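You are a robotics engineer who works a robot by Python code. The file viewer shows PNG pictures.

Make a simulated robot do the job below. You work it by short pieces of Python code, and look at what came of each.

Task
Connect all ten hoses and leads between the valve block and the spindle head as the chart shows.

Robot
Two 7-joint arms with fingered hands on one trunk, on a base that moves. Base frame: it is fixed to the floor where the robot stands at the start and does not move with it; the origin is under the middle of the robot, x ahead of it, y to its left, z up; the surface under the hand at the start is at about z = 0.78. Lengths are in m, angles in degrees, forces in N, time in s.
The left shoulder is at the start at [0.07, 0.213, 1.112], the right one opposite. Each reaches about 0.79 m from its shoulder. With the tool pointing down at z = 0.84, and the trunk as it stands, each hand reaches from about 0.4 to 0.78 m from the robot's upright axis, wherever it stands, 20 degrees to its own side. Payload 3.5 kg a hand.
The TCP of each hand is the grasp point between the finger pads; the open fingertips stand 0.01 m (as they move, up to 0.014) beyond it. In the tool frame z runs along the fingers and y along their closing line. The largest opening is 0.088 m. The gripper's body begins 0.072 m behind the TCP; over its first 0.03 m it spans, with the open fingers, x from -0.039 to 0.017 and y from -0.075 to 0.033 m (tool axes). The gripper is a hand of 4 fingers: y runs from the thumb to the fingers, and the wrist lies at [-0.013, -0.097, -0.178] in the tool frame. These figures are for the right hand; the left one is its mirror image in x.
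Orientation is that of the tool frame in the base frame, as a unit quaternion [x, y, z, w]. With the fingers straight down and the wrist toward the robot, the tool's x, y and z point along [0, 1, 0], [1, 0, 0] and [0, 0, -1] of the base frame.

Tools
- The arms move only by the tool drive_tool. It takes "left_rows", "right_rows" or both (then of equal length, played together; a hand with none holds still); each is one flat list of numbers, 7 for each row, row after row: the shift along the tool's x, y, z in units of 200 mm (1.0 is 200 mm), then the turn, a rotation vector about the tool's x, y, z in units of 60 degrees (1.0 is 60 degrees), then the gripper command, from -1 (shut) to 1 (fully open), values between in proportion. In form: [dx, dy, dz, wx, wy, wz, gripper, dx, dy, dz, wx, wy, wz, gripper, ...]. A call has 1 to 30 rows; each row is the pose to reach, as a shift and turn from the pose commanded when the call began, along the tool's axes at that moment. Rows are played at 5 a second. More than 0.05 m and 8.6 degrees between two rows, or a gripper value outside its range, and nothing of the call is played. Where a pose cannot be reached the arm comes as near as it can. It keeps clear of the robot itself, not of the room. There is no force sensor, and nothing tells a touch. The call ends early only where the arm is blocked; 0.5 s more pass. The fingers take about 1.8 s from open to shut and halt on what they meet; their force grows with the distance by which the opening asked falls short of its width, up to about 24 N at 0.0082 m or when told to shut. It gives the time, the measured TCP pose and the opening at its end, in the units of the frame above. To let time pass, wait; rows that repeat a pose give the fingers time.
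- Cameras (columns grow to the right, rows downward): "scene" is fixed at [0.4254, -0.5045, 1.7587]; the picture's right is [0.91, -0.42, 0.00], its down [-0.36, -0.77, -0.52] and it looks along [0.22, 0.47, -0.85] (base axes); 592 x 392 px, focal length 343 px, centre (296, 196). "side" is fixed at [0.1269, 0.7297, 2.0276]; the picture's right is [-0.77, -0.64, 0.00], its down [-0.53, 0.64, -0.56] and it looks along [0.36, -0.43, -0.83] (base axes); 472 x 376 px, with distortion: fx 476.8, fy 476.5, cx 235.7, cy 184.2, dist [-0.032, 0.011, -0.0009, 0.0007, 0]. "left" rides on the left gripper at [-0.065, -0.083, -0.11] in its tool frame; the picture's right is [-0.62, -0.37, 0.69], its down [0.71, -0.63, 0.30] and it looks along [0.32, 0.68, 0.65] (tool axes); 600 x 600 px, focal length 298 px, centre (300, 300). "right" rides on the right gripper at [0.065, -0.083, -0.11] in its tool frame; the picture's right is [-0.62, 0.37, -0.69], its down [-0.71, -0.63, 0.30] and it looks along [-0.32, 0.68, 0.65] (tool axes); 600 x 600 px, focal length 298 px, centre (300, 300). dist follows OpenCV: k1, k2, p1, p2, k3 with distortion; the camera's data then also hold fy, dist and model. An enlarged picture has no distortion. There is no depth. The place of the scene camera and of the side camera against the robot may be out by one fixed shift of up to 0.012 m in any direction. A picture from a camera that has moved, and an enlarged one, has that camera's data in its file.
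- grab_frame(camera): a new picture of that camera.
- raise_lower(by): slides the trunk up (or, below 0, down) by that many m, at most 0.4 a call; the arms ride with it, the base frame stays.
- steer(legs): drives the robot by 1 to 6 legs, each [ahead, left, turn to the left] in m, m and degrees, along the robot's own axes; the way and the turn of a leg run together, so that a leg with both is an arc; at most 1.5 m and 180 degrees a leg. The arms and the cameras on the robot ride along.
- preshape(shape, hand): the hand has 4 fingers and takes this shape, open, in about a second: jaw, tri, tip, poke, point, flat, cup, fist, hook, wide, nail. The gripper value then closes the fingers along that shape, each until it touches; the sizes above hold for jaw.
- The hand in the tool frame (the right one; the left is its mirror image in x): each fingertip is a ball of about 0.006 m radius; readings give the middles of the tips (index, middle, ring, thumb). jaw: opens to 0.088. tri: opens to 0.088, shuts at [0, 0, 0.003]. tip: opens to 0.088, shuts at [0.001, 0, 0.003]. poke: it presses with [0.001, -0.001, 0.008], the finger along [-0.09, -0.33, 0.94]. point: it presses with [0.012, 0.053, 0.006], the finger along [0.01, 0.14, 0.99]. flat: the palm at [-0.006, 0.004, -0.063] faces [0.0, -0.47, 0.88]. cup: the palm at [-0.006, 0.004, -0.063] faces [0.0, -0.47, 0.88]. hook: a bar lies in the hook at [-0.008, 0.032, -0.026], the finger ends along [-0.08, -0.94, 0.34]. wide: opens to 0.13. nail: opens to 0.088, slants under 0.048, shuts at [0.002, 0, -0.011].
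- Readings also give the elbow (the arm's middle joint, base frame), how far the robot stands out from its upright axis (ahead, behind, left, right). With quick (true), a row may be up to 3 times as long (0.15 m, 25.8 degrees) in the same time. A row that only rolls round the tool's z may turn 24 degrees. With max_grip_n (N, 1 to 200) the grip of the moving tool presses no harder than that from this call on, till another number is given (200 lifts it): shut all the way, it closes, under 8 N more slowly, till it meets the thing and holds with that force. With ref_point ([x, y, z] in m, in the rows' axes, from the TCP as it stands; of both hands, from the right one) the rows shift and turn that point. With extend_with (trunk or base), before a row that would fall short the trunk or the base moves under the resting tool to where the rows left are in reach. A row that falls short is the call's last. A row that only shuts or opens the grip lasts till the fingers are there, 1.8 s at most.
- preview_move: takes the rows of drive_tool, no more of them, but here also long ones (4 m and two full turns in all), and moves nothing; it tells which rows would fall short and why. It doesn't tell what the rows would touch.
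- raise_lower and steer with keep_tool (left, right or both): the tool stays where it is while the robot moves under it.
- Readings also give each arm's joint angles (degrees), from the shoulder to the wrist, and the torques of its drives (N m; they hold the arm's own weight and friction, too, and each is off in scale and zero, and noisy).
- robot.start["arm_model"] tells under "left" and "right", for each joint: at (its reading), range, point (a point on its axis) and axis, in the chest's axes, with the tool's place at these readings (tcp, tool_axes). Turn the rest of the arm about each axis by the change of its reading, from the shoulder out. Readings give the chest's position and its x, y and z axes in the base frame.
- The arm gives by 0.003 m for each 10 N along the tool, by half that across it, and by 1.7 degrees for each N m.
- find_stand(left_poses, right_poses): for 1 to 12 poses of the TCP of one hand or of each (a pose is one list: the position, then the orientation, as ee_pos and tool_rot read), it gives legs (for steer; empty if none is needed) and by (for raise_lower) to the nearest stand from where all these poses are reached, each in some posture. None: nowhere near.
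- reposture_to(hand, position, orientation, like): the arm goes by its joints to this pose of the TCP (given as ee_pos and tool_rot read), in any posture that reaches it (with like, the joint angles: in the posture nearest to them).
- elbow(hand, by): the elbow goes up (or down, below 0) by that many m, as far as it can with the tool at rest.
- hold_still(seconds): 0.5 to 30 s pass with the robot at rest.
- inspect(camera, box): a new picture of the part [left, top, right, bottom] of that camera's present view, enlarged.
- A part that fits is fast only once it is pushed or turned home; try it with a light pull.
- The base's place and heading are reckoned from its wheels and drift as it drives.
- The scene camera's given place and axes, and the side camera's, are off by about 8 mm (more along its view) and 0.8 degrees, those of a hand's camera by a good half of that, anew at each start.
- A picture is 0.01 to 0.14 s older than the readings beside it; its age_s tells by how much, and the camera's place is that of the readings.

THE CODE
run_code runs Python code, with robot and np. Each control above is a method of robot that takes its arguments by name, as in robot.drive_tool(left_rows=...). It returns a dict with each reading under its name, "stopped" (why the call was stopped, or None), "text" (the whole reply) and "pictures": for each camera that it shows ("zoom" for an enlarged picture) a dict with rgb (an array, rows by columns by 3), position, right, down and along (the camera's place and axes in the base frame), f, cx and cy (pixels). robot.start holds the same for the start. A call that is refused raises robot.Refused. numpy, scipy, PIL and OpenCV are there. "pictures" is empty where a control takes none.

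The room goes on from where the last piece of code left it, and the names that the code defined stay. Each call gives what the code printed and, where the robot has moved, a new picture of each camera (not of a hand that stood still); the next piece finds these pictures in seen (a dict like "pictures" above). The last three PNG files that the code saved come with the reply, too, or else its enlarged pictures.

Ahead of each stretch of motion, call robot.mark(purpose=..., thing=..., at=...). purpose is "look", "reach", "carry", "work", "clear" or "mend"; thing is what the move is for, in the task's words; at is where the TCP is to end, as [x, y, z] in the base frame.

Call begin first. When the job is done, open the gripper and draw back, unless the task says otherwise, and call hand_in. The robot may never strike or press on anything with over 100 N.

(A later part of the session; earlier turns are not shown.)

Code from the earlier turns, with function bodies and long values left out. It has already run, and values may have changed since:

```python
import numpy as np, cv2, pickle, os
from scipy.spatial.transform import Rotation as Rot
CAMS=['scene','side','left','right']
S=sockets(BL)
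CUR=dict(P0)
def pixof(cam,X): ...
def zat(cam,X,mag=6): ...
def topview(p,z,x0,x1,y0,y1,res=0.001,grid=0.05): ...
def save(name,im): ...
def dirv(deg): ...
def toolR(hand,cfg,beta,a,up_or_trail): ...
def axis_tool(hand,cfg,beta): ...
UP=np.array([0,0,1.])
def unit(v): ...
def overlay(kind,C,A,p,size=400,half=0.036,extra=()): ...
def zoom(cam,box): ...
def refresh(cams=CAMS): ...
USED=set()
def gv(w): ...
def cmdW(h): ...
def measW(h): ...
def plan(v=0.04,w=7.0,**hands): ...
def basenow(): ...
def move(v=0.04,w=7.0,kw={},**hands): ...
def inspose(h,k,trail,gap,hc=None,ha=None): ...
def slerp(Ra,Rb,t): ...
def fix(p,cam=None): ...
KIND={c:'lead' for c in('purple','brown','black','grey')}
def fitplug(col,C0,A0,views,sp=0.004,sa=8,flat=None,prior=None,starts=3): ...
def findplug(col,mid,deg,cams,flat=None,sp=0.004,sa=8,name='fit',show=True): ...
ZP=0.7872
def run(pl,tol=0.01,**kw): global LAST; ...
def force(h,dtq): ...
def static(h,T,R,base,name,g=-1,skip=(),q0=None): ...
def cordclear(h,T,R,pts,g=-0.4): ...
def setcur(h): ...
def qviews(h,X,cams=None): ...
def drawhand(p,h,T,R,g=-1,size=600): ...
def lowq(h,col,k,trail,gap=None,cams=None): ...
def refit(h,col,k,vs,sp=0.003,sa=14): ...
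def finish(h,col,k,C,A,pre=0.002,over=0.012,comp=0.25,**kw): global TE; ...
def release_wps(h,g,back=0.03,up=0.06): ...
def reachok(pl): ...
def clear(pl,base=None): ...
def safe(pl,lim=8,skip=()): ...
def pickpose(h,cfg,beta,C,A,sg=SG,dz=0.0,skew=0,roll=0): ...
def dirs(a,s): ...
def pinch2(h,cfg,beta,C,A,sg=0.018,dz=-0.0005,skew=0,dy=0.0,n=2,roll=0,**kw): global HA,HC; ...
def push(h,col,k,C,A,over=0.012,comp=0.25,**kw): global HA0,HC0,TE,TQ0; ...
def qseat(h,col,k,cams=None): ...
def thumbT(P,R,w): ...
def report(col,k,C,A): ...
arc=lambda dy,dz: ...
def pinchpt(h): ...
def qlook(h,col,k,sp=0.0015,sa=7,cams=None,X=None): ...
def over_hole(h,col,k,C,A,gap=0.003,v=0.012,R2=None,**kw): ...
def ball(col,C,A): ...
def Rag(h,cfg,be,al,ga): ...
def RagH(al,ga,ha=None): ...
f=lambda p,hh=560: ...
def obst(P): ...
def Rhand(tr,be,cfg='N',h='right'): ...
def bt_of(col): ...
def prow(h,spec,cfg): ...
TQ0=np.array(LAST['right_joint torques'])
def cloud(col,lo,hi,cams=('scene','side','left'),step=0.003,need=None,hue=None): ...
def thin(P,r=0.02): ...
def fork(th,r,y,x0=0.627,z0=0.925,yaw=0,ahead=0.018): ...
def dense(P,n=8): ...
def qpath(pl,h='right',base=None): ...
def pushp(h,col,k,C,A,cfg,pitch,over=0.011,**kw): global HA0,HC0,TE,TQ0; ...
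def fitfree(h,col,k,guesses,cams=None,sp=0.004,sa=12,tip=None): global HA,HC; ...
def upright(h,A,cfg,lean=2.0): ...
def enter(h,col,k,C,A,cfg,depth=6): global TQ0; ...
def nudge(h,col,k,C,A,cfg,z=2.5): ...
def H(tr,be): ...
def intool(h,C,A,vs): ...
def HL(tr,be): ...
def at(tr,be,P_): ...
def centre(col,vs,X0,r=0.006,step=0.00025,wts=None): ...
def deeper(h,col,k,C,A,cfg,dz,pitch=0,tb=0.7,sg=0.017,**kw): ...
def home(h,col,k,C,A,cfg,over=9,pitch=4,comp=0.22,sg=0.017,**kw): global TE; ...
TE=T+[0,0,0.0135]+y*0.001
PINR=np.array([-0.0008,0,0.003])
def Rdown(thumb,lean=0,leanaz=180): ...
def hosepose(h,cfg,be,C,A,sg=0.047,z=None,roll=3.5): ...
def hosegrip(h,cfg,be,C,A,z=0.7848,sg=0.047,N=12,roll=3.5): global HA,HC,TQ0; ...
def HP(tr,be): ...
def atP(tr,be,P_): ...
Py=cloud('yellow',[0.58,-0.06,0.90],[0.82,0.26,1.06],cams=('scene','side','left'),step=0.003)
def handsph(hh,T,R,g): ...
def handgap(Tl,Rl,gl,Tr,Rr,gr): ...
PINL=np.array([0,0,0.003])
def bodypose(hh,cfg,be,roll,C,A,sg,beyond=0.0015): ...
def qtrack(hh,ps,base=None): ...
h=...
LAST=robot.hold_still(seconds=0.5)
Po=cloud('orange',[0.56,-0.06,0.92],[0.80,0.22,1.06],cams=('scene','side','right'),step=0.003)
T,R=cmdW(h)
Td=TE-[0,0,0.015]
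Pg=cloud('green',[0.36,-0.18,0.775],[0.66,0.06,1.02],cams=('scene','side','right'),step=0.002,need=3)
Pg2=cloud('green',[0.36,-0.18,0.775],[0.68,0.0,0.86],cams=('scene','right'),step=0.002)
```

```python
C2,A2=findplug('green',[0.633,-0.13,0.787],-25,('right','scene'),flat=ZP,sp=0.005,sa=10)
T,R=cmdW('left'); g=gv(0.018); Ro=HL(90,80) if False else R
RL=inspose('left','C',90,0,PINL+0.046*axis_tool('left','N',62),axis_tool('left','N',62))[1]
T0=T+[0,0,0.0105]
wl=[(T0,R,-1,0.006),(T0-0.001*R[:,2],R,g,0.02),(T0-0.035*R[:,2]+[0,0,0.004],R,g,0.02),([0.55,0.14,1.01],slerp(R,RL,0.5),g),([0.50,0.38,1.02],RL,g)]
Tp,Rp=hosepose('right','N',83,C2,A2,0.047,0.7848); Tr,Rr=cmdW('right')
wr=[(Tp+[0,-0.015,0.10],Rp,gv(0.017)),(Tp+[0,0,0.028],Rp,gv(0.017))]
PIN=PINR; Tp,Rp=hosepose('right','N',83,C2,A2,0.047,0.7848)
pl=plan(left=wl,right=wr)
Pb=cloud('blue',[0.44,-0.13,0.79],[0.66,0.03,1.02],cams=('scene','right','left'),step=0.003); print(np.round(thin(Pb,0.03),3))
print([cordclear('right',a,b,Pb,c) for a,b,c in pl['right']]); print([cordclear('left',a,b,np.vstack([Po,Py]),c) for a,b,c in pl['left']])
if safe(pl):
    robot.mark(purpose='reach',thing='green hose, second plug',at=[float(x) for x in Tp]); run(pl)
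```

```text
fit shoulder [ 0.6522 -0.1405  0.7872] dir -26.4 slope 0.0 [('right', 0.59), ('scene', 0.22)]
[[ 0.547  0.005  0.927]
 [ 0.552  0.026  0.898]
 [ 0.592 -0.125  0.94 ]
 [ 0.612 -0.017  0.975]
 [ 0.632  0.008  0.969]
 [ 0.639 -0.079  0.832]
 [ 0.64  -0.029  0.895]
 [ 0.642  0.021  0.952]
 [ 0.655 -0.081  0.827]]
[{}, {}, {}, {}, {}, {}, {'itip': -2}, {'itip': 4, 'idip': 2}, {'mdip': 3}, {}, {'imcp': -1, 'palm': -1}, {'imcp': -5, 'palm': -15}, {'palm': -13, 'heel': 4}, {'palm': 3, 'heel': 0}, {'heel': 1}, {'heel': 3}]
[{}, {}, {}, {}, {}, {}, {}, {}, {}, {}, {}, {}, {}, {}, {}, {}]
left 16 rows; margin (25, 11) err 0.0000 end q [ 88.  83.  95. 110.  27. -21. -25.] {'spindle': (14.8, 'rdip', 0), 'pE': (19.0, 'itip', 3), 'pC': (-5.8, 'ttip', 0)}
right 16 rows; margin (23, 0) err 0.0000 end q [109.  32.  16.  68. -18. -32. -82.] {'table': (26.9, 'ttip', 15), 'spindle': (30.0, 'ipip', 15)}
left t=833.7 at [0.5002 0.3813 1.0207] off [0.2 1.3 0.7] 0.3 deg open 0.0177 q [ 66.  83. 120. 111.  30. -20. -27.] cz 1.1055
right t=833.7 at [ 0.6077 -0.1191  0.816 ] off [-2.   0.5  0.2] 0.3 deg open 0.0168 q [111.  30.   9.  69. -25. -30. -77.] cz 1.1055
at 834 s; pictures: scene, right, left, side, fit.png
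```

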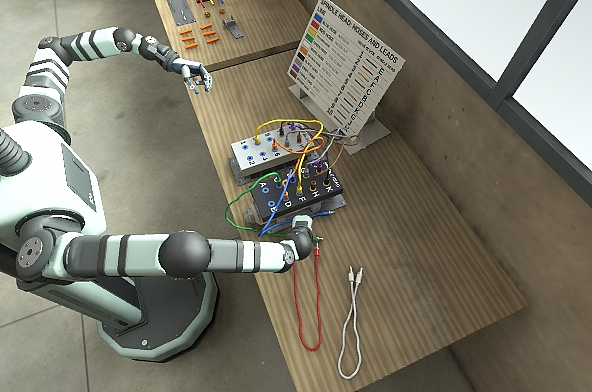

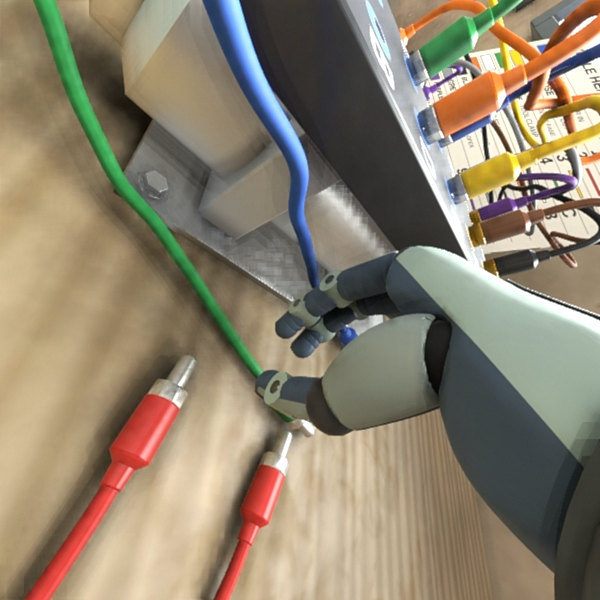

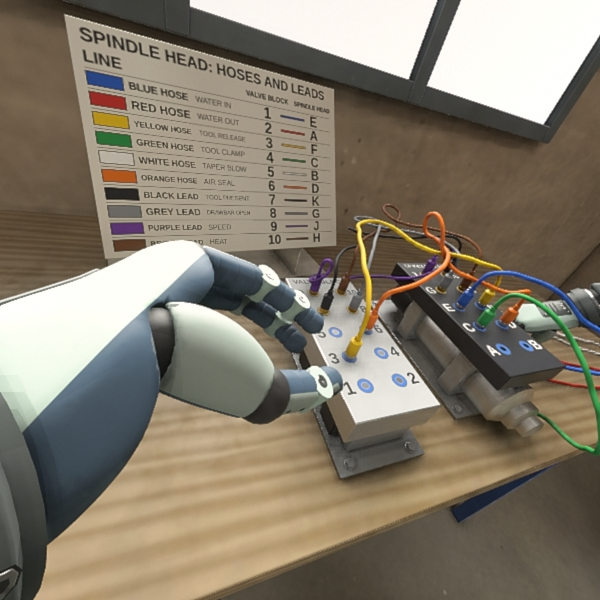

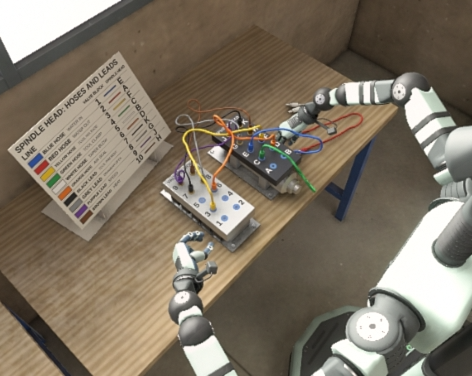

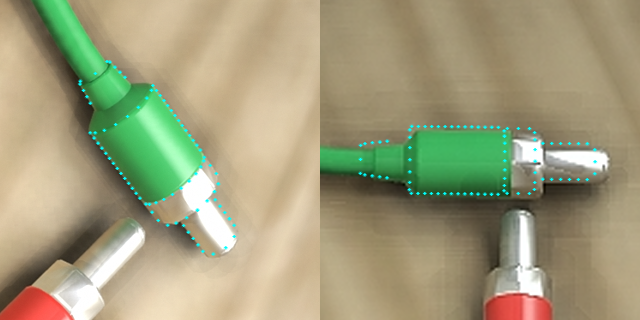

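```python
h='right'; PIN=PINR; refresh(CAMS)
p=fix(zat('right',np.array([0.60,-0.115,0.786]),3)); im=topview(p,0.786,0.55,0.67,-0.17,-0.06,0.00025)
M=C2-0.047*A2; print(M, C2-0.06*A2, C2-0.08*A2)
for s in (0.06,0.08,0.1):
    X=C2-s*A2; X[2]=0.785; print(s,np.round((centre('green',[p],X,r=0.005)[0]-X)@np.cross(UP,A2)*1000,1))
save('t',im)
```

```text
[ 0.6101 -0.1196  0.7872] [ 0.5984 -0.1138  0.7872] [ 0.5805 -0.1049  0.7872]
0.06 4.7
0.08 6.4
0.1 6.4
at 834 s; pictures: t.png
```

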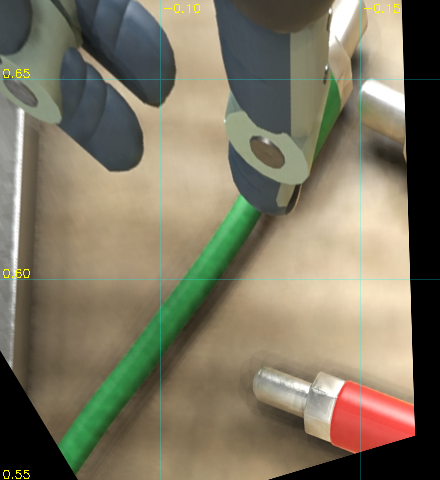

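```python
A2b=dirv(-29.5); C2b=C2+np.array([0.0008,0.0,0])
Tp,Rp=hosegrip(h,'N',83,C2b,A2b,z=0.7842)
T,R=cmdW(h)
robot.mark(purpose='carry',thing='green hose plug to socket 4',at=[0.61,0.18,0.93])
move(v=0.015,right=[(T+[-0.004,-0.004,0.02],R),(T+[-0.015,-0.015,0.04],R)])
C,A,vs=qlook(h,'green',None,sp=0.002,sa=8,cams=('right','scene','side')); intool(h,C,A,vs)
```

```text
right t=834.9 at [ 0.6095 -0.1166  0.7905] off [-1.5  0.3  3.4] 0.2 deg open 0.0176 q [107.  29.  10.  68. -25. -26. -76.] cz 1.1062
force [-0.4 -1.3  5. ]
right t=836.4 at [ 0.6086 -0.1161  0.793 ] off [-2.4  0.8  5.9] 0.4 deg open 0.0002 q [107.  29.  10.  68. -24. -26. -76.] cz 1.106
[[5.7, 3.7, 4.0], [-6.8, 2.6, 4.8], [-0.1, -12.2, 5.4]]
right t=838.1 at [ 0.5931 -0.1332  0.8274] off [-2.9 -1.3  0.3] 0.4 deg open 0.0002 q [116.  32.   6.  76. -24. -27. -77.] cz 1.1055
   right rings []
held [-0.0486 -0.0129  0.0115] [-0.9854 -0.1412  0.0948] beta 84.5 pinch at s=-50.3 off [-0.2  0.1 -2.3] [('right', 0.38), ('scene', 0.35), ('side', 0.08)]
  tips s [-60.1 -46.5 -50.4] beyond axis [-4.  -2.7 -2.3] side [ 3.8  5.1 -9.8]
  in tool: slid -2.2 s [-59.5 -45.9 -49.8] beyond [-1.3  0.  -0.6] beta 85 side tilt -8 tips [[7.8, 1.8, 2.6], [-5.7, 1.2, 5.1], [0.3, -13.0, 5.1]]
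at 839 s; pictures: scene, right, side, held.png
```

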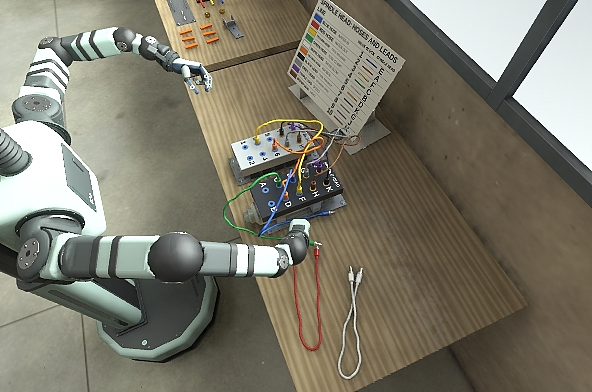

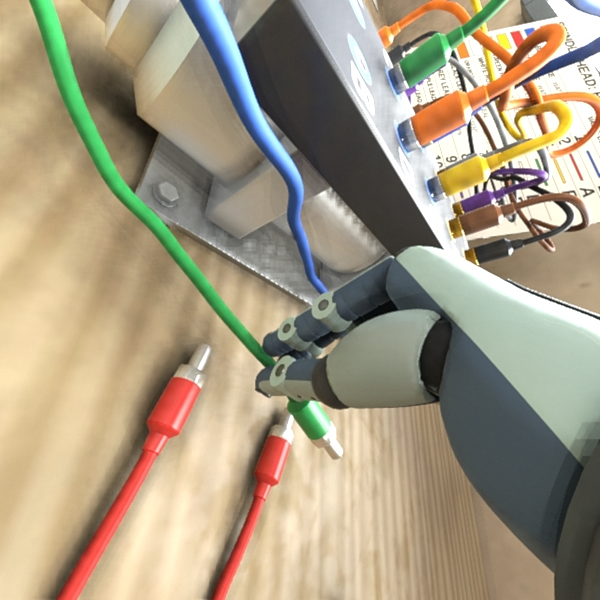

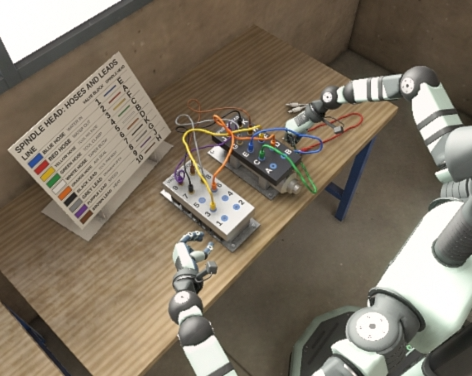

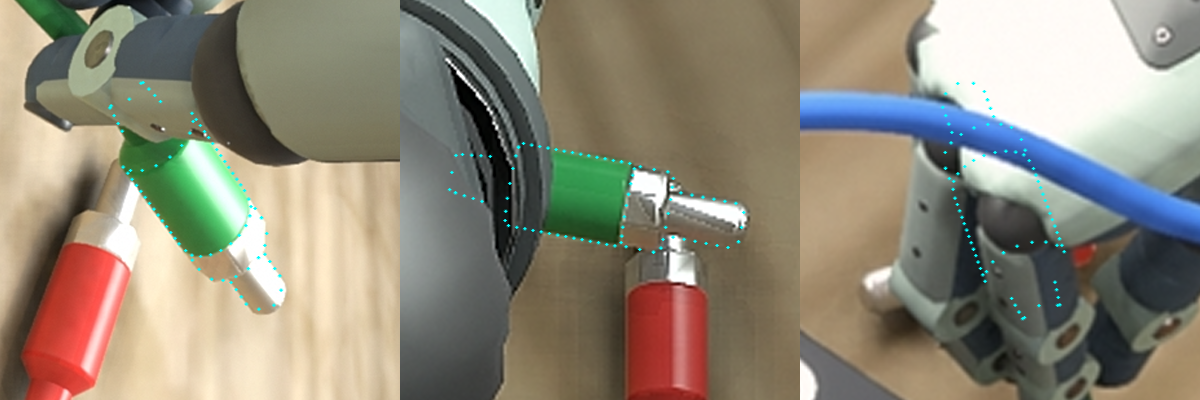

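```python
T,R=cmdW(h); Z=lambda a:Rot.from_euler('z',a,degrees=True).as_matrix()
ql=np.array(LAST[h+'_joint angles'])
for tr in (205,220,235):
    static(h,*inspose(h,'4',tr,0.0),basenow(),'4 %d'%tr,q0=np.array([60,20,40,100,0,0,0.]))
Ti,Ri=inspose(h,'4',222,0.04); Ry=Z(-75)@R
wps=[([0.51,-0.165,0.85],Z(-12)@R),([0.485,-0.15,0.96],Z(-45)@R),([0.52,-0.04,1.05],slerp(Ry,Ri,0.5)),([0.57,0.10,1.03],slerp(Ry,Ri,0.92)),(Ti+[-0.002,-0.003,0],Ri)]
pl=plan(v=0.04,w=7.5,right=wps); print(safe(pl)); Tl,Rl=measW('left'); print(min(handgap(Tl,Rl,-1,*b) for b in pl[h]))
print([cordclear(h,a,b,np.vstack([Po,Py]),-1) for a,b,c in pl[h]][-6:])
```

```text
4 205                  [ 86   0  46  86 -36  99  -2] e 0.000 m 16 {'valve': (21, 'heel')}
4 220                  [ 76   8  49  84 -77  72 -44] e 0.000 m 7 {}
4 235                  [ 69  23  66  91 -53  45 -39] e 0.000 m 31 {'spindle': (3, 'flange')}
right 24 rows; margin (1, 12) err 0.0000 end q [103.   1.  49.  98.  46.  82.  78.] {}
True
(181, 'ttip', 'cam')
[{}, {}, {}, {}, {}, {}]
at 839 s; pictures: scene, side
```

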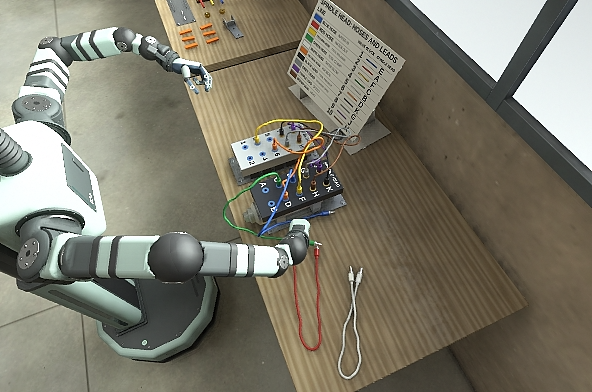

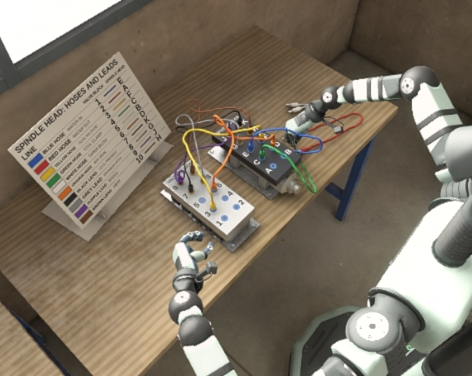

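```python
B=basenow()
for dy in (0.0,0.16):
  for tr in (222,229):
    Ti,Ri=inspose(h,'4',tr,0.04); Tb,Rb=inspose(h,'4',tr,-0.005); o=np.array([0,dy,0])
    wps=[([0.51,-0.165,0.85],Z(-12)@R),([0.485,-0.15,0.96],Z(-45)@R),([0.54,-0.07,1.05],slerp(Ry,Ri,0.5)),(np.array([0.595,0.16,1.04])-o,Ri),(Ti-o,Ri),(Tb-o,Rb)]
    pl=plan(v=0.04,w=7.5,right=wps); mm,ee,qs=qtrack(h,pl[h]); print(dy,tr,'margin %.0f err %.3f'%(mm,ee)); print(np.round(qs[[6,9,12,15,18,-1]]).astype(int).tolist())
    static(h,Tb,Rb,[B[0],B[1]+dy,0,1.106],'  end',q0=qs[-1])
```

```text
0.0 222 margin 1 err 0.000
[[159, 28, -11, 123, -5, 3, -51], [167, 24, -12, 126, -4, 5, -28], [169, 22, -10, 127, -6, 11, -5], [165, 18, -2, 128, -1, 24, 22], [150, 12, 19, 128, 14, 49, 54], [99, -6, 42, 91, 50, 82, 89]]
  end                  [99 -3 41 92 31 83 70] e 0.000 m 20 {'valve': (21, 'rdip')}
0.0 229 margin 1 err 0.000
[[159, 29, -11, 123, -5, 3, -52], [167, 24, -12, 126, -4, 4, -29], [169, 23, -10, 125, -7, 7, -7], [165, 21, -3, 127, -4, 20, 18], [150, 18, 16, 127, 0, 46, 37], [106, -7, 26, 96, 7, 80, 64]]
  end                  [104  -5  25  95  -5  79  52] e 0.000 m 18 {'valve': (21, 'rdip'), 'spindle': (18, 'flange')}
0.16 222 margin 0 err 0.002
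[[160, 27, -11, 124, -3, 4, -48], [167, 24, -11, 127, -4, 6, -25], [169, 22, -7, 127, -4, 13, 0], [164, 21, 1, 129, 0, 28, 24], [148, 30, 9, 128, -10, 50, 24], [99, 6, -2, 98, -84, 78, -2]]
  end                  [106  -3  -7 102 -55  84  33] e 0.000 m 20 {'valve': (21, 'rdip')}
0.16 229 margin 1 err 0.000
[[160, 27, -11, 123, -4, 4, -49], [167, 24, -11, 126, -4, 4, -26], [168, 23, -8, 126, -5, 9, -2], [164, 24, -1, 127, -5, 23, 18], [148, 35, 8, 126, -19, 42, 13], [89, 34, 31, 99, -69, 47, -23]]
  end                  [ 78  42  51  99 -60  40 -31] e 0.000 m 24 {'valve': (21, 'rdip'), 'spindle': (18, 'flange')}
at 839 s; pictures: none, as the robot has not moved
```

```python
Ti,Ri=inspose(h,'4',230,0.04)
wps=[([0.51,-0.165,0.85],Z(-12)@R),([0.49,-0.15,0.95],Z(-45)@R),([0.53,-0.06,1.04],slerp(Ry,Ri,0.5)),([0.575,0.10,1.02],slerp(Ry,Ri,0.95)),(Ti+[-0.003,-0.004,0],Ri)]
pl=plan(v=0.04,w=7.5,right=wps); n=len(pl[h]); print(n,[np.round(p[0],2).tolist() for p in pl[h]][10:16])
if safe(pl): run(pl)
C,A,vs=qlook(h,'green','4',sp=0.003,sa=10); intool(h,C,A,vs); report('green','4',C,A)
```

```text
24 [[0.5, -0.12, 1.01], [0.51, -0.11, 1.02], [0.52, -0.09, 1.03], [0.52, -0.08, 1.04], [0.53, -0.06, 1.04], [0.54, -0.04, 1.04]]
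right 24 rows; margin (4, 10) err 0.0000 end q [108.   3.  27. 101. -28.  76.  26.] {'spindle': (30.1, 'flange', 23)}
right t=843.8 at [0.6038 0.1714 0.9518] off [-2.3  0.9  0.8] 0.1 deg open 0.0002 q [108.   3.  26. 102. -34.  77.  21.] cz 1.1083
   right rings ['2', '4', '5'][-0.84  0.05  0.56  0.03  0.02  0.03]
   left rings ['1', '2', '4'][ 0.16  0.26  0.02 -0.06  0.05  0.03]
held [-0.0511 -0.0133  0.0065] [-0.9862 -0.1625 -0.0309] beta 91.8 pinch at s=-51.5 off [ 0.2 -0.7 -4. ] [('right', 0.45), ('left', 0.47), ('scene', 0.12)]
  tip - socket [-7.8 -9.2 24.1] shoulder - socket [-6.4 -8.  38. ] tilt [-5.5 -4.7]
  tips s [-61.3 -47.4 -50. ] beyond axis [-7.5 -3.8 -4.1] side [ 0.4  5.4 -9.1]
  in tool: slid -1.1 s [-60.2 -46.2 -48.9] beyond [-5.2 -0.9 -3. ] beta 92 side tilt -9 tips [[8.4, -0.7, 1.8], [-6.3, 2.0, 5.0], [-1.3, -11.9, 4.8]]
  ball [-7.6 -9. ] bottom 22.0 lean 7.3
at 844 s; pictures: scene, right, side, held.png
```

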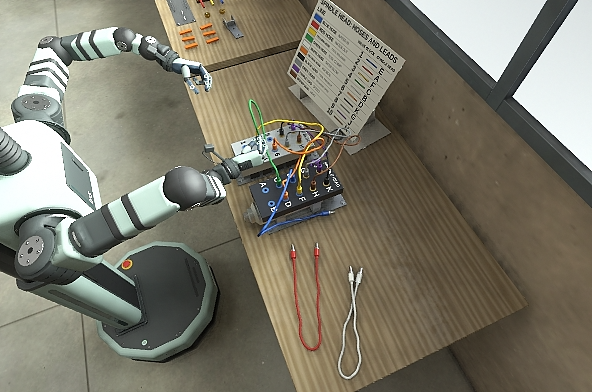

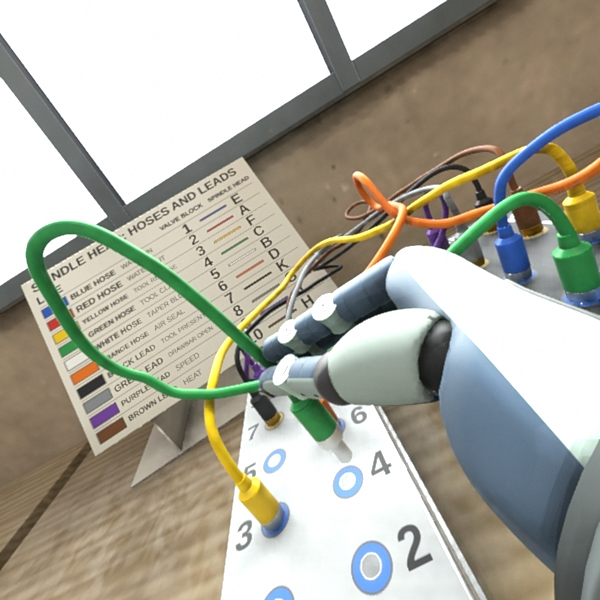

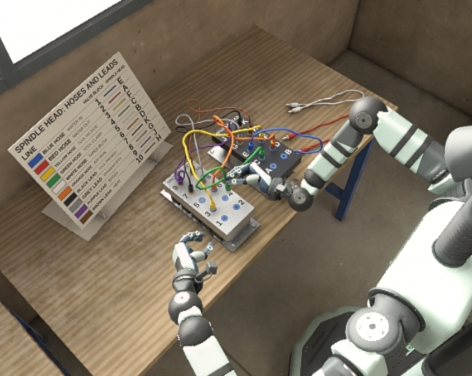

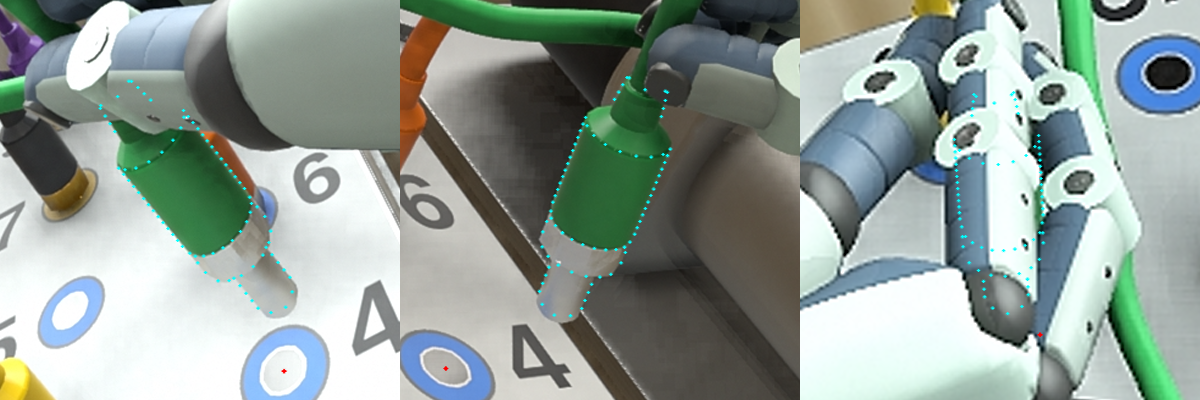

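```python
T,R=cmdW(h); R2=slerp(R,upright(h,A,'N',lean=0.0),0.7)
ok=over_hole(h,'green','4',C,A,gap=0.003,R2=R2,v=0.014); print(ok)
if ok:
    C,A,vs=qlook(h,'green','4',sa=6,cams=('right','left')); report('green','4',C,A)
    b=(ball('green',C,A)-S['4'])*1000
    if np.linalg.norm(b[:2])>1.6 and np.linalg.norm(b[:2])<6 and b[2]-4>0.8:
        nudge(h,'green','4',C,A,'N'); C,A,vs=qlook(h,'green','4',sa=5,cams=('right','left')); report('green','4',C,A); b=(ball('green',C,A)-S['4'])*1000
    if np.linalg.norm(b[:2])<=1.6:
        enter(h,'green','4',C,A,'N',8); C,A,vs=qlook(h,'green','4',sa=6,cams=('right','left')); report('green','4',C,A)
print(np.round(np.array(LAST[h+'_fingertips'])[[0,1,3]]*1000,1).tolist())
```

```text
right 3 rows; margin (18, 2) err 0.0000 end q [103.  -5.  17.  94. -42.  81.  25.] {'spindle': (18.7, 'flange', 2)}
right t=845.1 at [0.608  0.1757 0.9321] off [-1.3  0.   0.3] 0.2 deg open 0.0002 q [104.  -5.  18.  94. -41.  82.  27.] cz 1.1083
True
   right rings ['2', '4', '5'][-1.29 -0.39  0.13  0.1  -0.03 -0.01]
   left rings ['1', '2', '4', '5'][ 0.14  0.42  0.19 -0.04  0.07  0.04]
held [-0.0509 -0.0071  0.0097] [-0.9989 -0.0333  0.0341] beta 88.0 pinch at s=-50.5 off [-0.1  0.1 -3.5] [('right', 0.38), ('left', 0.42)]
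  tip - socket [ 8.7 -1.9  6.4] shoulder - socket [ 7.1 -1.1 20.3] tilt [ 6.4 -3.3]
  tips s [-59.5 -44.3 -50. ] beyond axis [-4.9 -4.1 -4. ] side [ 4.3  6.8 -7.4]
  ball [ 8.4 -1.8] bottom 4.3 lean 7.3
[[7.8, 0.1, 3.6], [-7.4, 2.1, 4.9], [-1.3, -11.9, 4.8]]
at 845 s; pictures: scene, right, side, held.png
```

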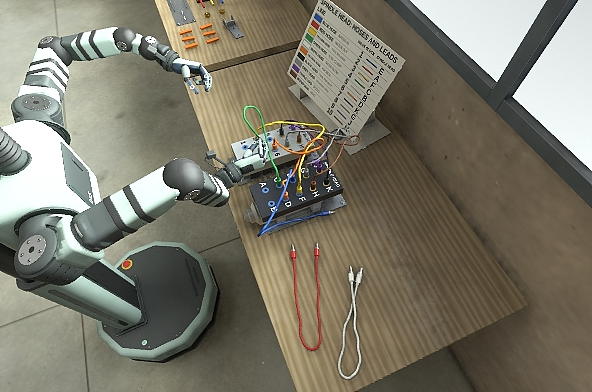

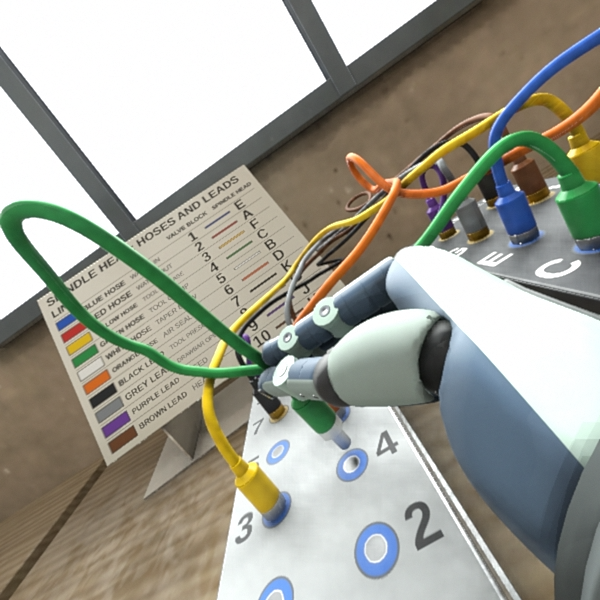

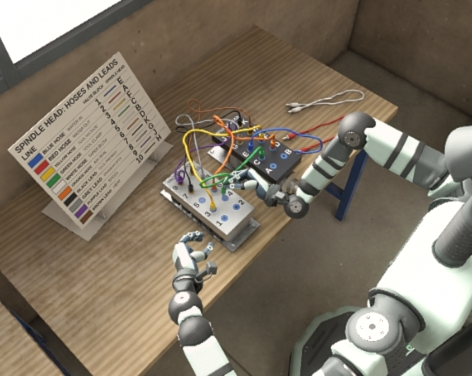

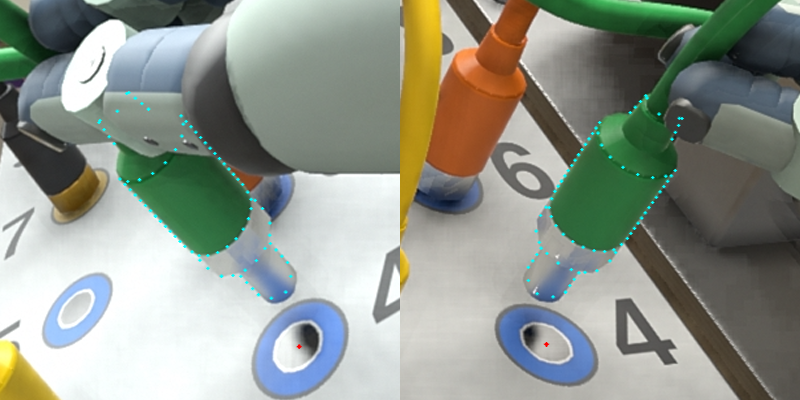

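```python
for it in range(3):
    b=(ball('green',C,A)-S['4'])*1000
    if np.linalg.norm(b[:2])<=1.7 or b[2]-4<0.5 or np.linalg.norm(b[:2])>14: break
    nudge(h,'green','4',C,A,'N',z=2.2); C,A,vs=qlook(h,'green','4',sa=7,cams=('right','left')); report('green','4',C,A)
b=(ball('green',C,A)-S['4'])*1000
if np.linalg.norm(b[:2])<=1.7:
    enter(h,'green','4',C,A,'N',7); C,A,vs=qlook(h,'green','4',sa=6,cams=('right','left')); report('green','4',C,A)
print(np.round(np.array(LAST[h+'_fingertips'])[[0,1,3]]*1000,1).tolist())
```

```text
right t=846.0 at [0.599  0.1774 0.9299] off [-1.8 -0.1  0.1] 0.1 deg open 0.0002 q [104.  -7.  16.  96. -42.  84.  27.] cz 1.1082
   right rings ['2', '4', '5'][ 0.15 -1.01  0.08  0.07 -0.05 -0.04]
   left rings ['1', '2', '5'][-0.04  0.54 -0.03 -0.09  0.02  0.04]
held [-0.053  -0.0103  0.0077] [-0.9958 -0.0893 -0.0207] beta 91.2 pinch at s=-52.0 off [ 0.1 -0.  -5.3] [('right', 0.09), ('left', 0.25)]
  tip - socket [-4.3  0.   1.7] shoulder - socket [-4.8  0.9 15.7] tilt [ 1.9 -3.7]
  tips s [-59.5 -46.6 -51.4] beyond axis [-9.1 -5.  -6.1] side [-0.9  6.9 -5.8]
  ball [-4.4  0.1] bottom -0.4 lean 4.2
[[6.2, -4.5, 1.1], [-7.4, 2.1, 4.9], [-1.5, -10.1, 3.9]]
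at 847 s; pictures: scene, right, side, held.png
```

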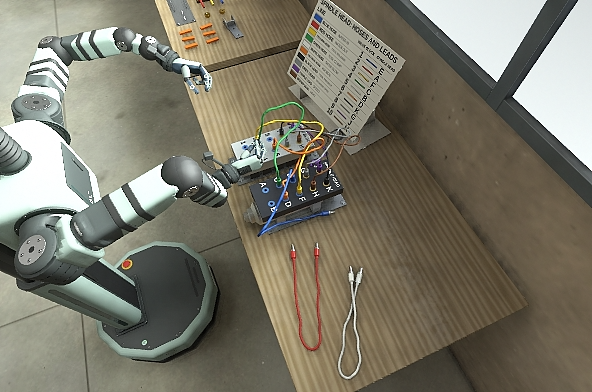

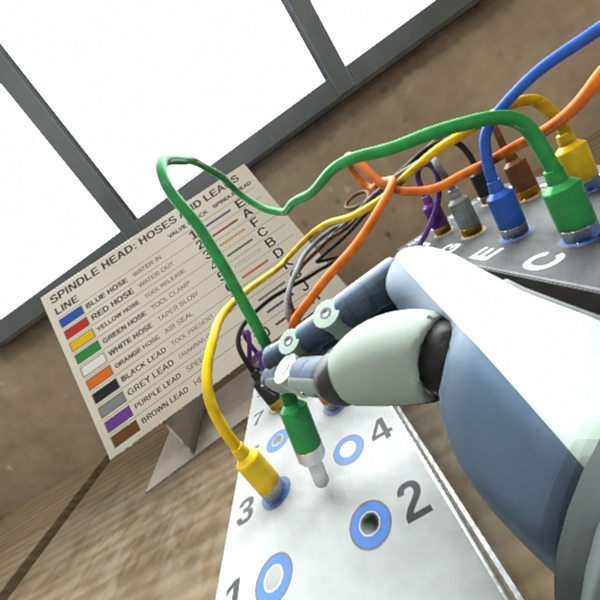

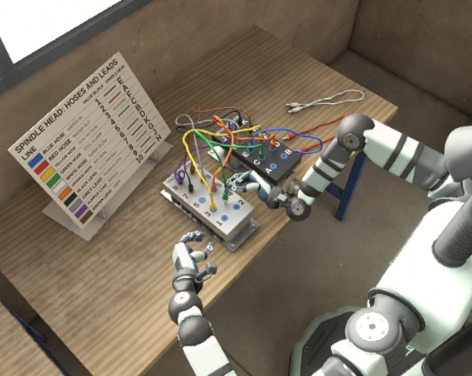

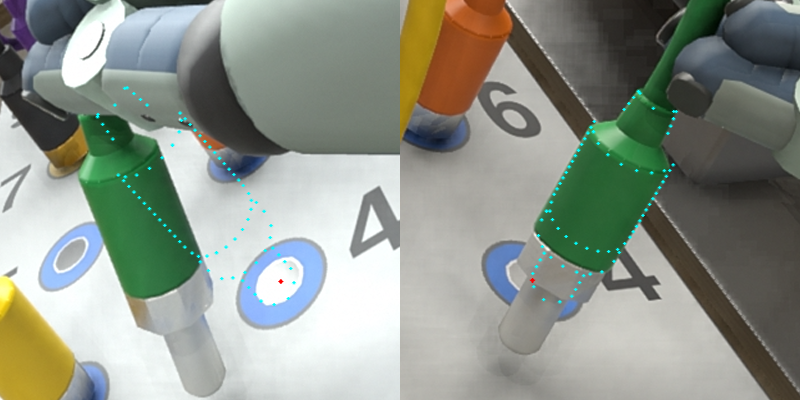

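```python
refresh(CAMS)
print(np.round(np.array(LAST[h+'_fingertips'])[[0,1,3]]*1000,1).tolist())
Pg=cloud('green',[0.56,0.15,0.86],[0.66,0.24,1.0],cams=('right','left','side'),step=0.002); print(np.round(thin(Pg,0.012),3))
Tm,Rm=measW(h); print(Tm+np.array(LAST[h+'_fingertips'])@Rm.T)
X=np.array([0.60,0.19,0.91])
save('a',np.hstack([cv2.resize(zoom(c,list(np.r_[pixof(c,X)[0]-w,pixof(c,X)[0]+w]))['rgb'],(480,480)) for c,w in (('left',60),('side',28),('right',100))]))
```

```text
[[6.2, -4.5, 1.1], [-7.4, 2.1, 4.9], [-1.5, -10.1, 3.9]]
[[0.571 0.233 0.984]
 [0.594 0.195 0.893]
 [0.595 0.194 0.905]
 [0.601 0.19  0.901]
 [0.602 0.194 0.886]
 [0.601 0.193 0.91 ]
 [0.602 0.198 0.896]
 [0.607 0.184 0.944]
 [0.61  0.183 0.955]
 [0.608 0.191 0.893]
 [0.606 0.193 0.905]
 [0.613 0.182 0.968]
 [0.608 0.192 0.88 ]
 [0.616 0.181 0.98 ]
 [0.619 0.18  0.992]
 [0.623 0.179 0.998]]
[[0.5956 0.1818 0.9353]
 [0.6046 0.1791 0.9229]
 [0.5628 0.1359 0.9096]
 [0.5941 0.1866 0.9268]]
at 847 s; pictures: a.png
```

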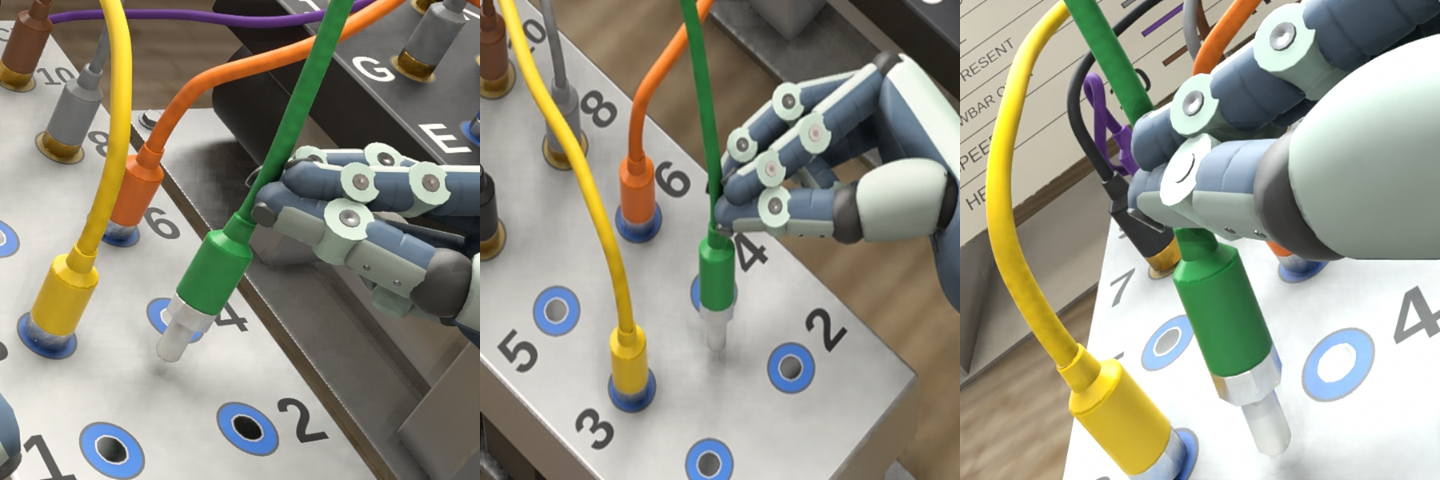

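```python
X=np.array([0.60,0.195,0.89]); vs=qviews(h,X,('right','left','side'))
C,A,sc=fitplug('green',np.array([0.599,0.196,0.88]),unit(np.array([-0.12,0.15,-1])),vs,0.005,10,None); print(C,A,sc); report('green','4',C,A)
save('fit',np.hstack([overlay(KIND['green'],C,A,p,400) for p,w in vs]))
```

```text
right rings ['2', '4', '5'][ 0.1  -1.02  0.11  0.06 -0.05 -0.03]
   left rings ['1', '2', '5'][-0.04  0.53 -0.04 -0.09  0.02  0.04]
[0.5949 0.1976 0.8796] [-0.173   0.2273 -0.9583] [0.49, 0.56, 0.38]
  ball [-16.1  16.9] bottom 3.9 lean 16.6
at 847 s; pictures: fit.png
```

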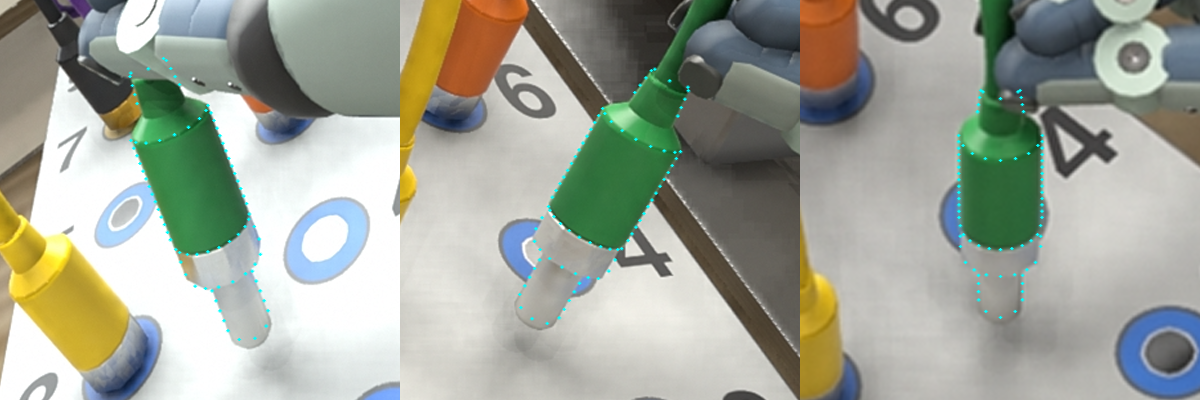

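```python
Tm,Rm=measW(h); HC=(C-Tm)@Rm; HA=A@Rm
b=(ball('green',C,A)-S['4'])*1000
run(prow(h,[(-b[0]*f_,-b[1]*f_,-1.0*f_,0) for f_ in (0.35,0.8,1,1)],'N'))
C,A,vs=qlook(h,'green','4',sp=0.003,sa=10,cams=('right','left')); report('green','4',C,A)
b=(ball('green',C,A)-S['4'])*1000
if np.linalg.norm(b[:2])<=2 and b[2]-4>0:
    enter(h,'green','4',C,A,'N',5); C,A,vs=qlook(h,'green','4',sa=8,cams=('right','left')); report('green','4',C,A)
print(np.round(np.array(LAST[h+'_fingertips'])[[0,1,3]]*1000,1).tolist())
```

```text
right t=847.7 at [0.6156 0.161  0.9301] off [-1.4  0.3  1.3] 0.1 deg open 0.0002 q [104.  -5.  15.  94. -42.  81.  28.] cz 1.1083
   right rings ['2', '4', '5'][-0.23 -0.27  0.83  0.08  0.03  0.  ]
   left rings ['1', '2', '4', '5'][-0.13  0.58 -0.1  -0.08  0.04  0.04]
held [-0.0456 -0.0253  0.0118] [-0.8999 -0.4297  0.0741] beta 85.3 pinch at s=-49.2 off [ 0.3 -1.5 -4.7] [('right', 0.46), ('left', 0.56)]
  tip - socket [-0.7  0.8  6.2] shoulder - socket [ 1.7 -2.5 19.6] tilt [-10.   13.4]
  tips s [-57.3 -47.6 -47.8] beyond axis [-7.1 -4.  -5. ] side [-5.1  6.7 -6.9]
  ball [-0.4  0.3] bottom 4.0 lean 17.0
right t=849.3 at [0.6158 0.161  0.9222] off [-1.5  0.7  2.4] 0.4 deg open 0.0002 q [103.  -6.  14.  92. -43.  81.  29.] cz 1.1083
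force [-0.8 -0.6  2.1]
   right rings ['2', '4', '5'][-0.31  0.19  0.2  -0.    0.01  0.01]
   left rings ['1', '2', '4', '5'][-0.17  0.55 -0.12 -0.07  0.04  0.03]
held [-0.0439 -0.0246  0.0118] [-0.9044 -0.4212  0.0685] beta 85.7 pinch at s=-47.0 off [-0.3 -0.1 -4.9] [('right', 0.51), ('left', 0.54)]
  tip - socket [ 0.1  0.  -1.1] shoulder - socket [ 2.4 -3.1 12.4] tilt [-9.8 12.8]
  tips s [-56.4 -46.7 -46.3] beyond axis [-7.3 -4.1 -4.9] side [-5.2  6.5 -5.1]
  ball [ 0.4 -0.4] bottom -3.2 lean 16.4
[[6.2, -4.5, 1.1], [-7.4, 2.1, 4.9], [-2.9, -8.6, 4.2]]
at 849 s; pictures: scene, right, side, held.png
```

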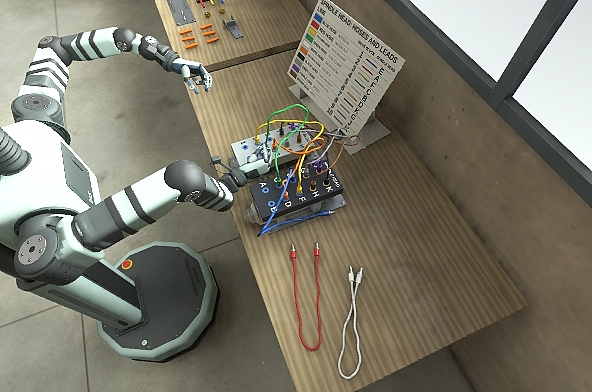

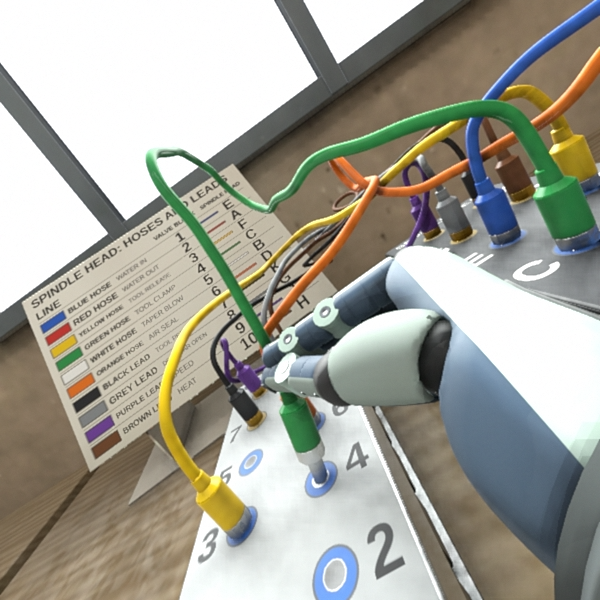

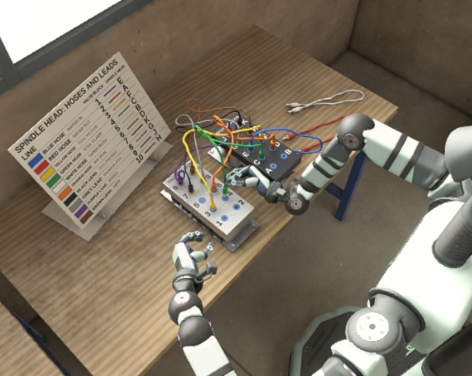

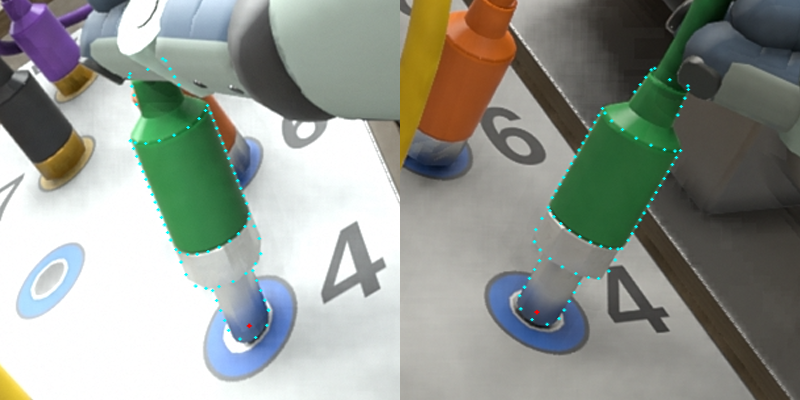

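```python
T,R=cmdW(h); Tm,Rm=measW(h); Rfull=upright(h,A,'N',lean=0.0); gp=C-0.047*A; lat=(S['4']-gp); lat[2]=0; print(np.round(lat*1000,1))
pc=T+R@((gp-Tm)@Rm); loc=(gp-Tm)@Rm; ps=[]
for f_,dz in ((0.15,0.0012),(0.4,0.002),(0.65,0.003),(0.85,0.0043),(1,0.006),(1,0.0075)):
    R2=slerp(R,Rfull,0.35*f_); ps.append((pc+lat*f_-[0,0,dz]-R2@loc,R2,-1))
pl={h:ps}
if safe(pl,lim=3):
    run(pl,tol=0.02); print('force',np.round(force(h,np.array(LAST[h+'_joint torques'])-TQ0),1))
    Tm,Rm=measW(h); HC=(S['4']+[0,0,0.008]-Tm)@Rm; HA=-UP@Rm
    C,A,vs=qlook(h,'green','4',sp=0.003,sa=12,cams=('right','left')); report('green','4',C,A)
print(np.round(np.array(LAST[h+'_fingertips'])[[0,1,3]]*1000,1).tolist())
```

```text
[-10.5  13.7   0. ]
right 6 rows; margin (13, 4) err 0.0000 end q [101. -10.  11.  90. -43.  85.  26.] {'valve': (26.4, 'rdip', 5), 'spindle': (1.9, 'flange', 0), 'p6': (31.1, 'itip', 0), 'nose': (28.1, 'wrist', 0)}
right t=850.8 at [0.6038 0.1751 0.916 ] off [-2.8  0.7  3.3] 0.5 deg open 0.0002 q [102. -10.  12.  92. -42.  86.  27.] cz 1.1066
force [-0.6  0.3  5.9]
   right rings ['2', '4', '5'][-0.94 -0.69  0.01  0.11 -0.04  0.  ]
   left rings ['1', '2', '4', '5'][-0.11  0.42  0.57 -0.11 -0.01 -0.08]
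held [-0.0434 -0.0156  0.0103] [-0.9706 -0.2404  0.0124] beta 89.3 pinch at s=-44.2 off [-0.5  1.5 -6.2] [('right', 0.49), ('left', 0.45)]
  tip - socket [ 0.2  0.2 -7.6] shoulder - socket [0.2 0.5 6.4] tilt [-0.1 -1.1]
  tips s [-53.8 -43.1 -46.5] beyond axis [-10.1  -5.3  -7.2] side [-2.6  7.6 -4.4]
  ball [0.2 0.3] bottom -9.7 lean 1.2
[[5.6, -3.6, 0.9], [-7.2, 3.8, 5.7], [-1.1, -7.1, 3.8]]
at 851 s; pictures: scene, right, side, held.png
```

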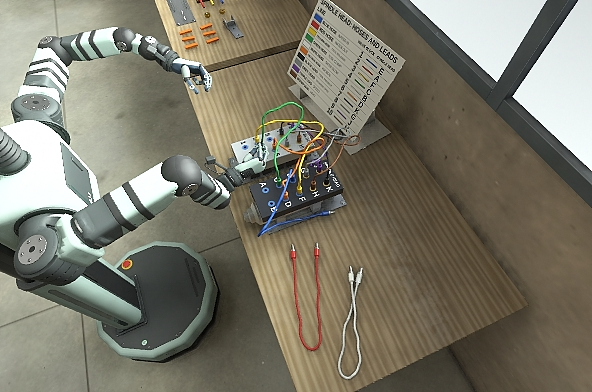

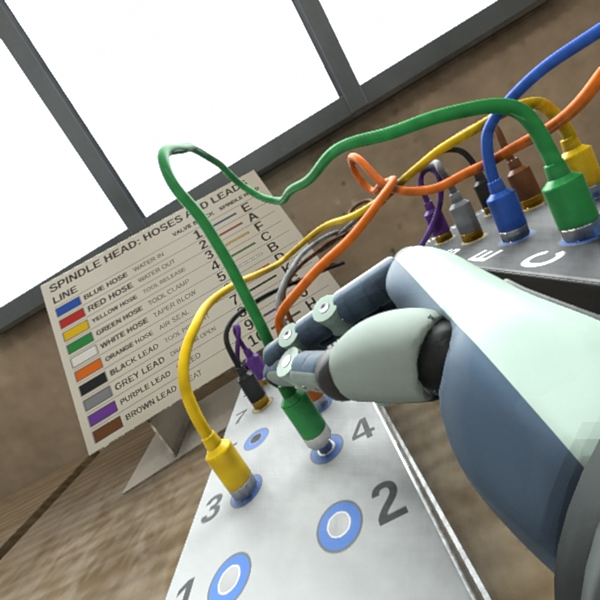

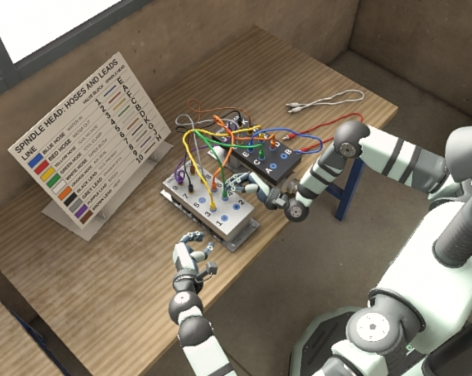

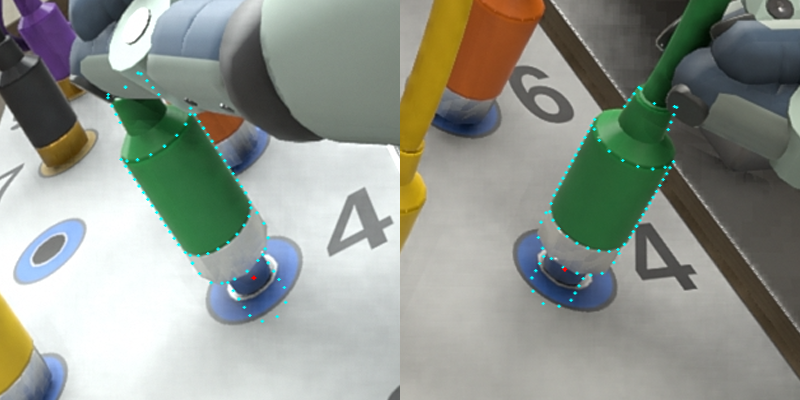

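```python
def sockpose(hh,cfg,be,trail,C,sg,beyond=0.004):
    R=toolR(hh,cfg,be,-UP,dirv(trail)); return C+sg*UP+beyond*R[:,2]-R@PIN,R
T,R=cmdW(h); Tm,Rm=measW(h); Cs=np.r_[S['4'][:2],C[2]]
Tn,Rn=sockpose(h,'N',78,229,Cs,0.041,0.004); Tn=Tn+[0.0015,0,0]; g=gv(0.017)
pl=plan(v=0.008,w=4,right=[(T+[0,0,0.002],R,g),(Tn,Rn,g)])
if safe(pl,lim=3):
    robot.mark(purpose='reach',thing='green hose plug in 4, deeper grip',at=[float(x) for x in Tn]); run(pl)
    Tm,Rm=measW(h); HC=(Cs-Tm)@Rm; HA=-UP@Rm
    C,A,vs=qlook(h,'green','4',sp=0.002,sa=8,cams=('right','left')); report('green','4',C,A)
```

```text
right 8 rows; margin (14, 0) err 0.0000 end q [ 93.  14.  49.  97. -18.  69.  12.] {'valve': (25.9, 'rdip', 7), 'spindle': (14.8, 'flange', 0), 'p6': (20.5, 'itip', 7), 'p3': (31.0, 'ttip', 7)}
right t=853.5 at [0.6097 0.185  0.9096] off [-1.5  0.7  1.5] 0.2 deg open 0.0172 q [ 94.  14.  49.  99. -16.  70.  15.] cz 1.1063
   right rings ['2', '5'][-0.24  0.29  0.36 -0.03  0.03  0.01]
   left rings ['1', '2', '4', '5'][-0.34  0.37 -0.4  -0.03  0.03  0.05]
held [-0.0416  0.0002  0.0065] [-0.9797  0.0488  0.1945] beta 78.8 pinch at s=-41.5 off [0.9 1.  4.3] [('right', 0.09), ('left', 0.41)]
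  tip - socket [ 1.3 -1.6 -8.1] shoulder - socket [ 0.9 -1.   5.9] tilt [ 1.6 -2.4]
  tips s [-49.1 -35.  -44.1] beyond axis [6.5 2.2 3.6] side [ 14.3  14.  -15.2]
  ball [ 1.3 -1.5] bottom -10.2 lean 2.9
at 854 s; pictures: scene, right, side, held.png
```

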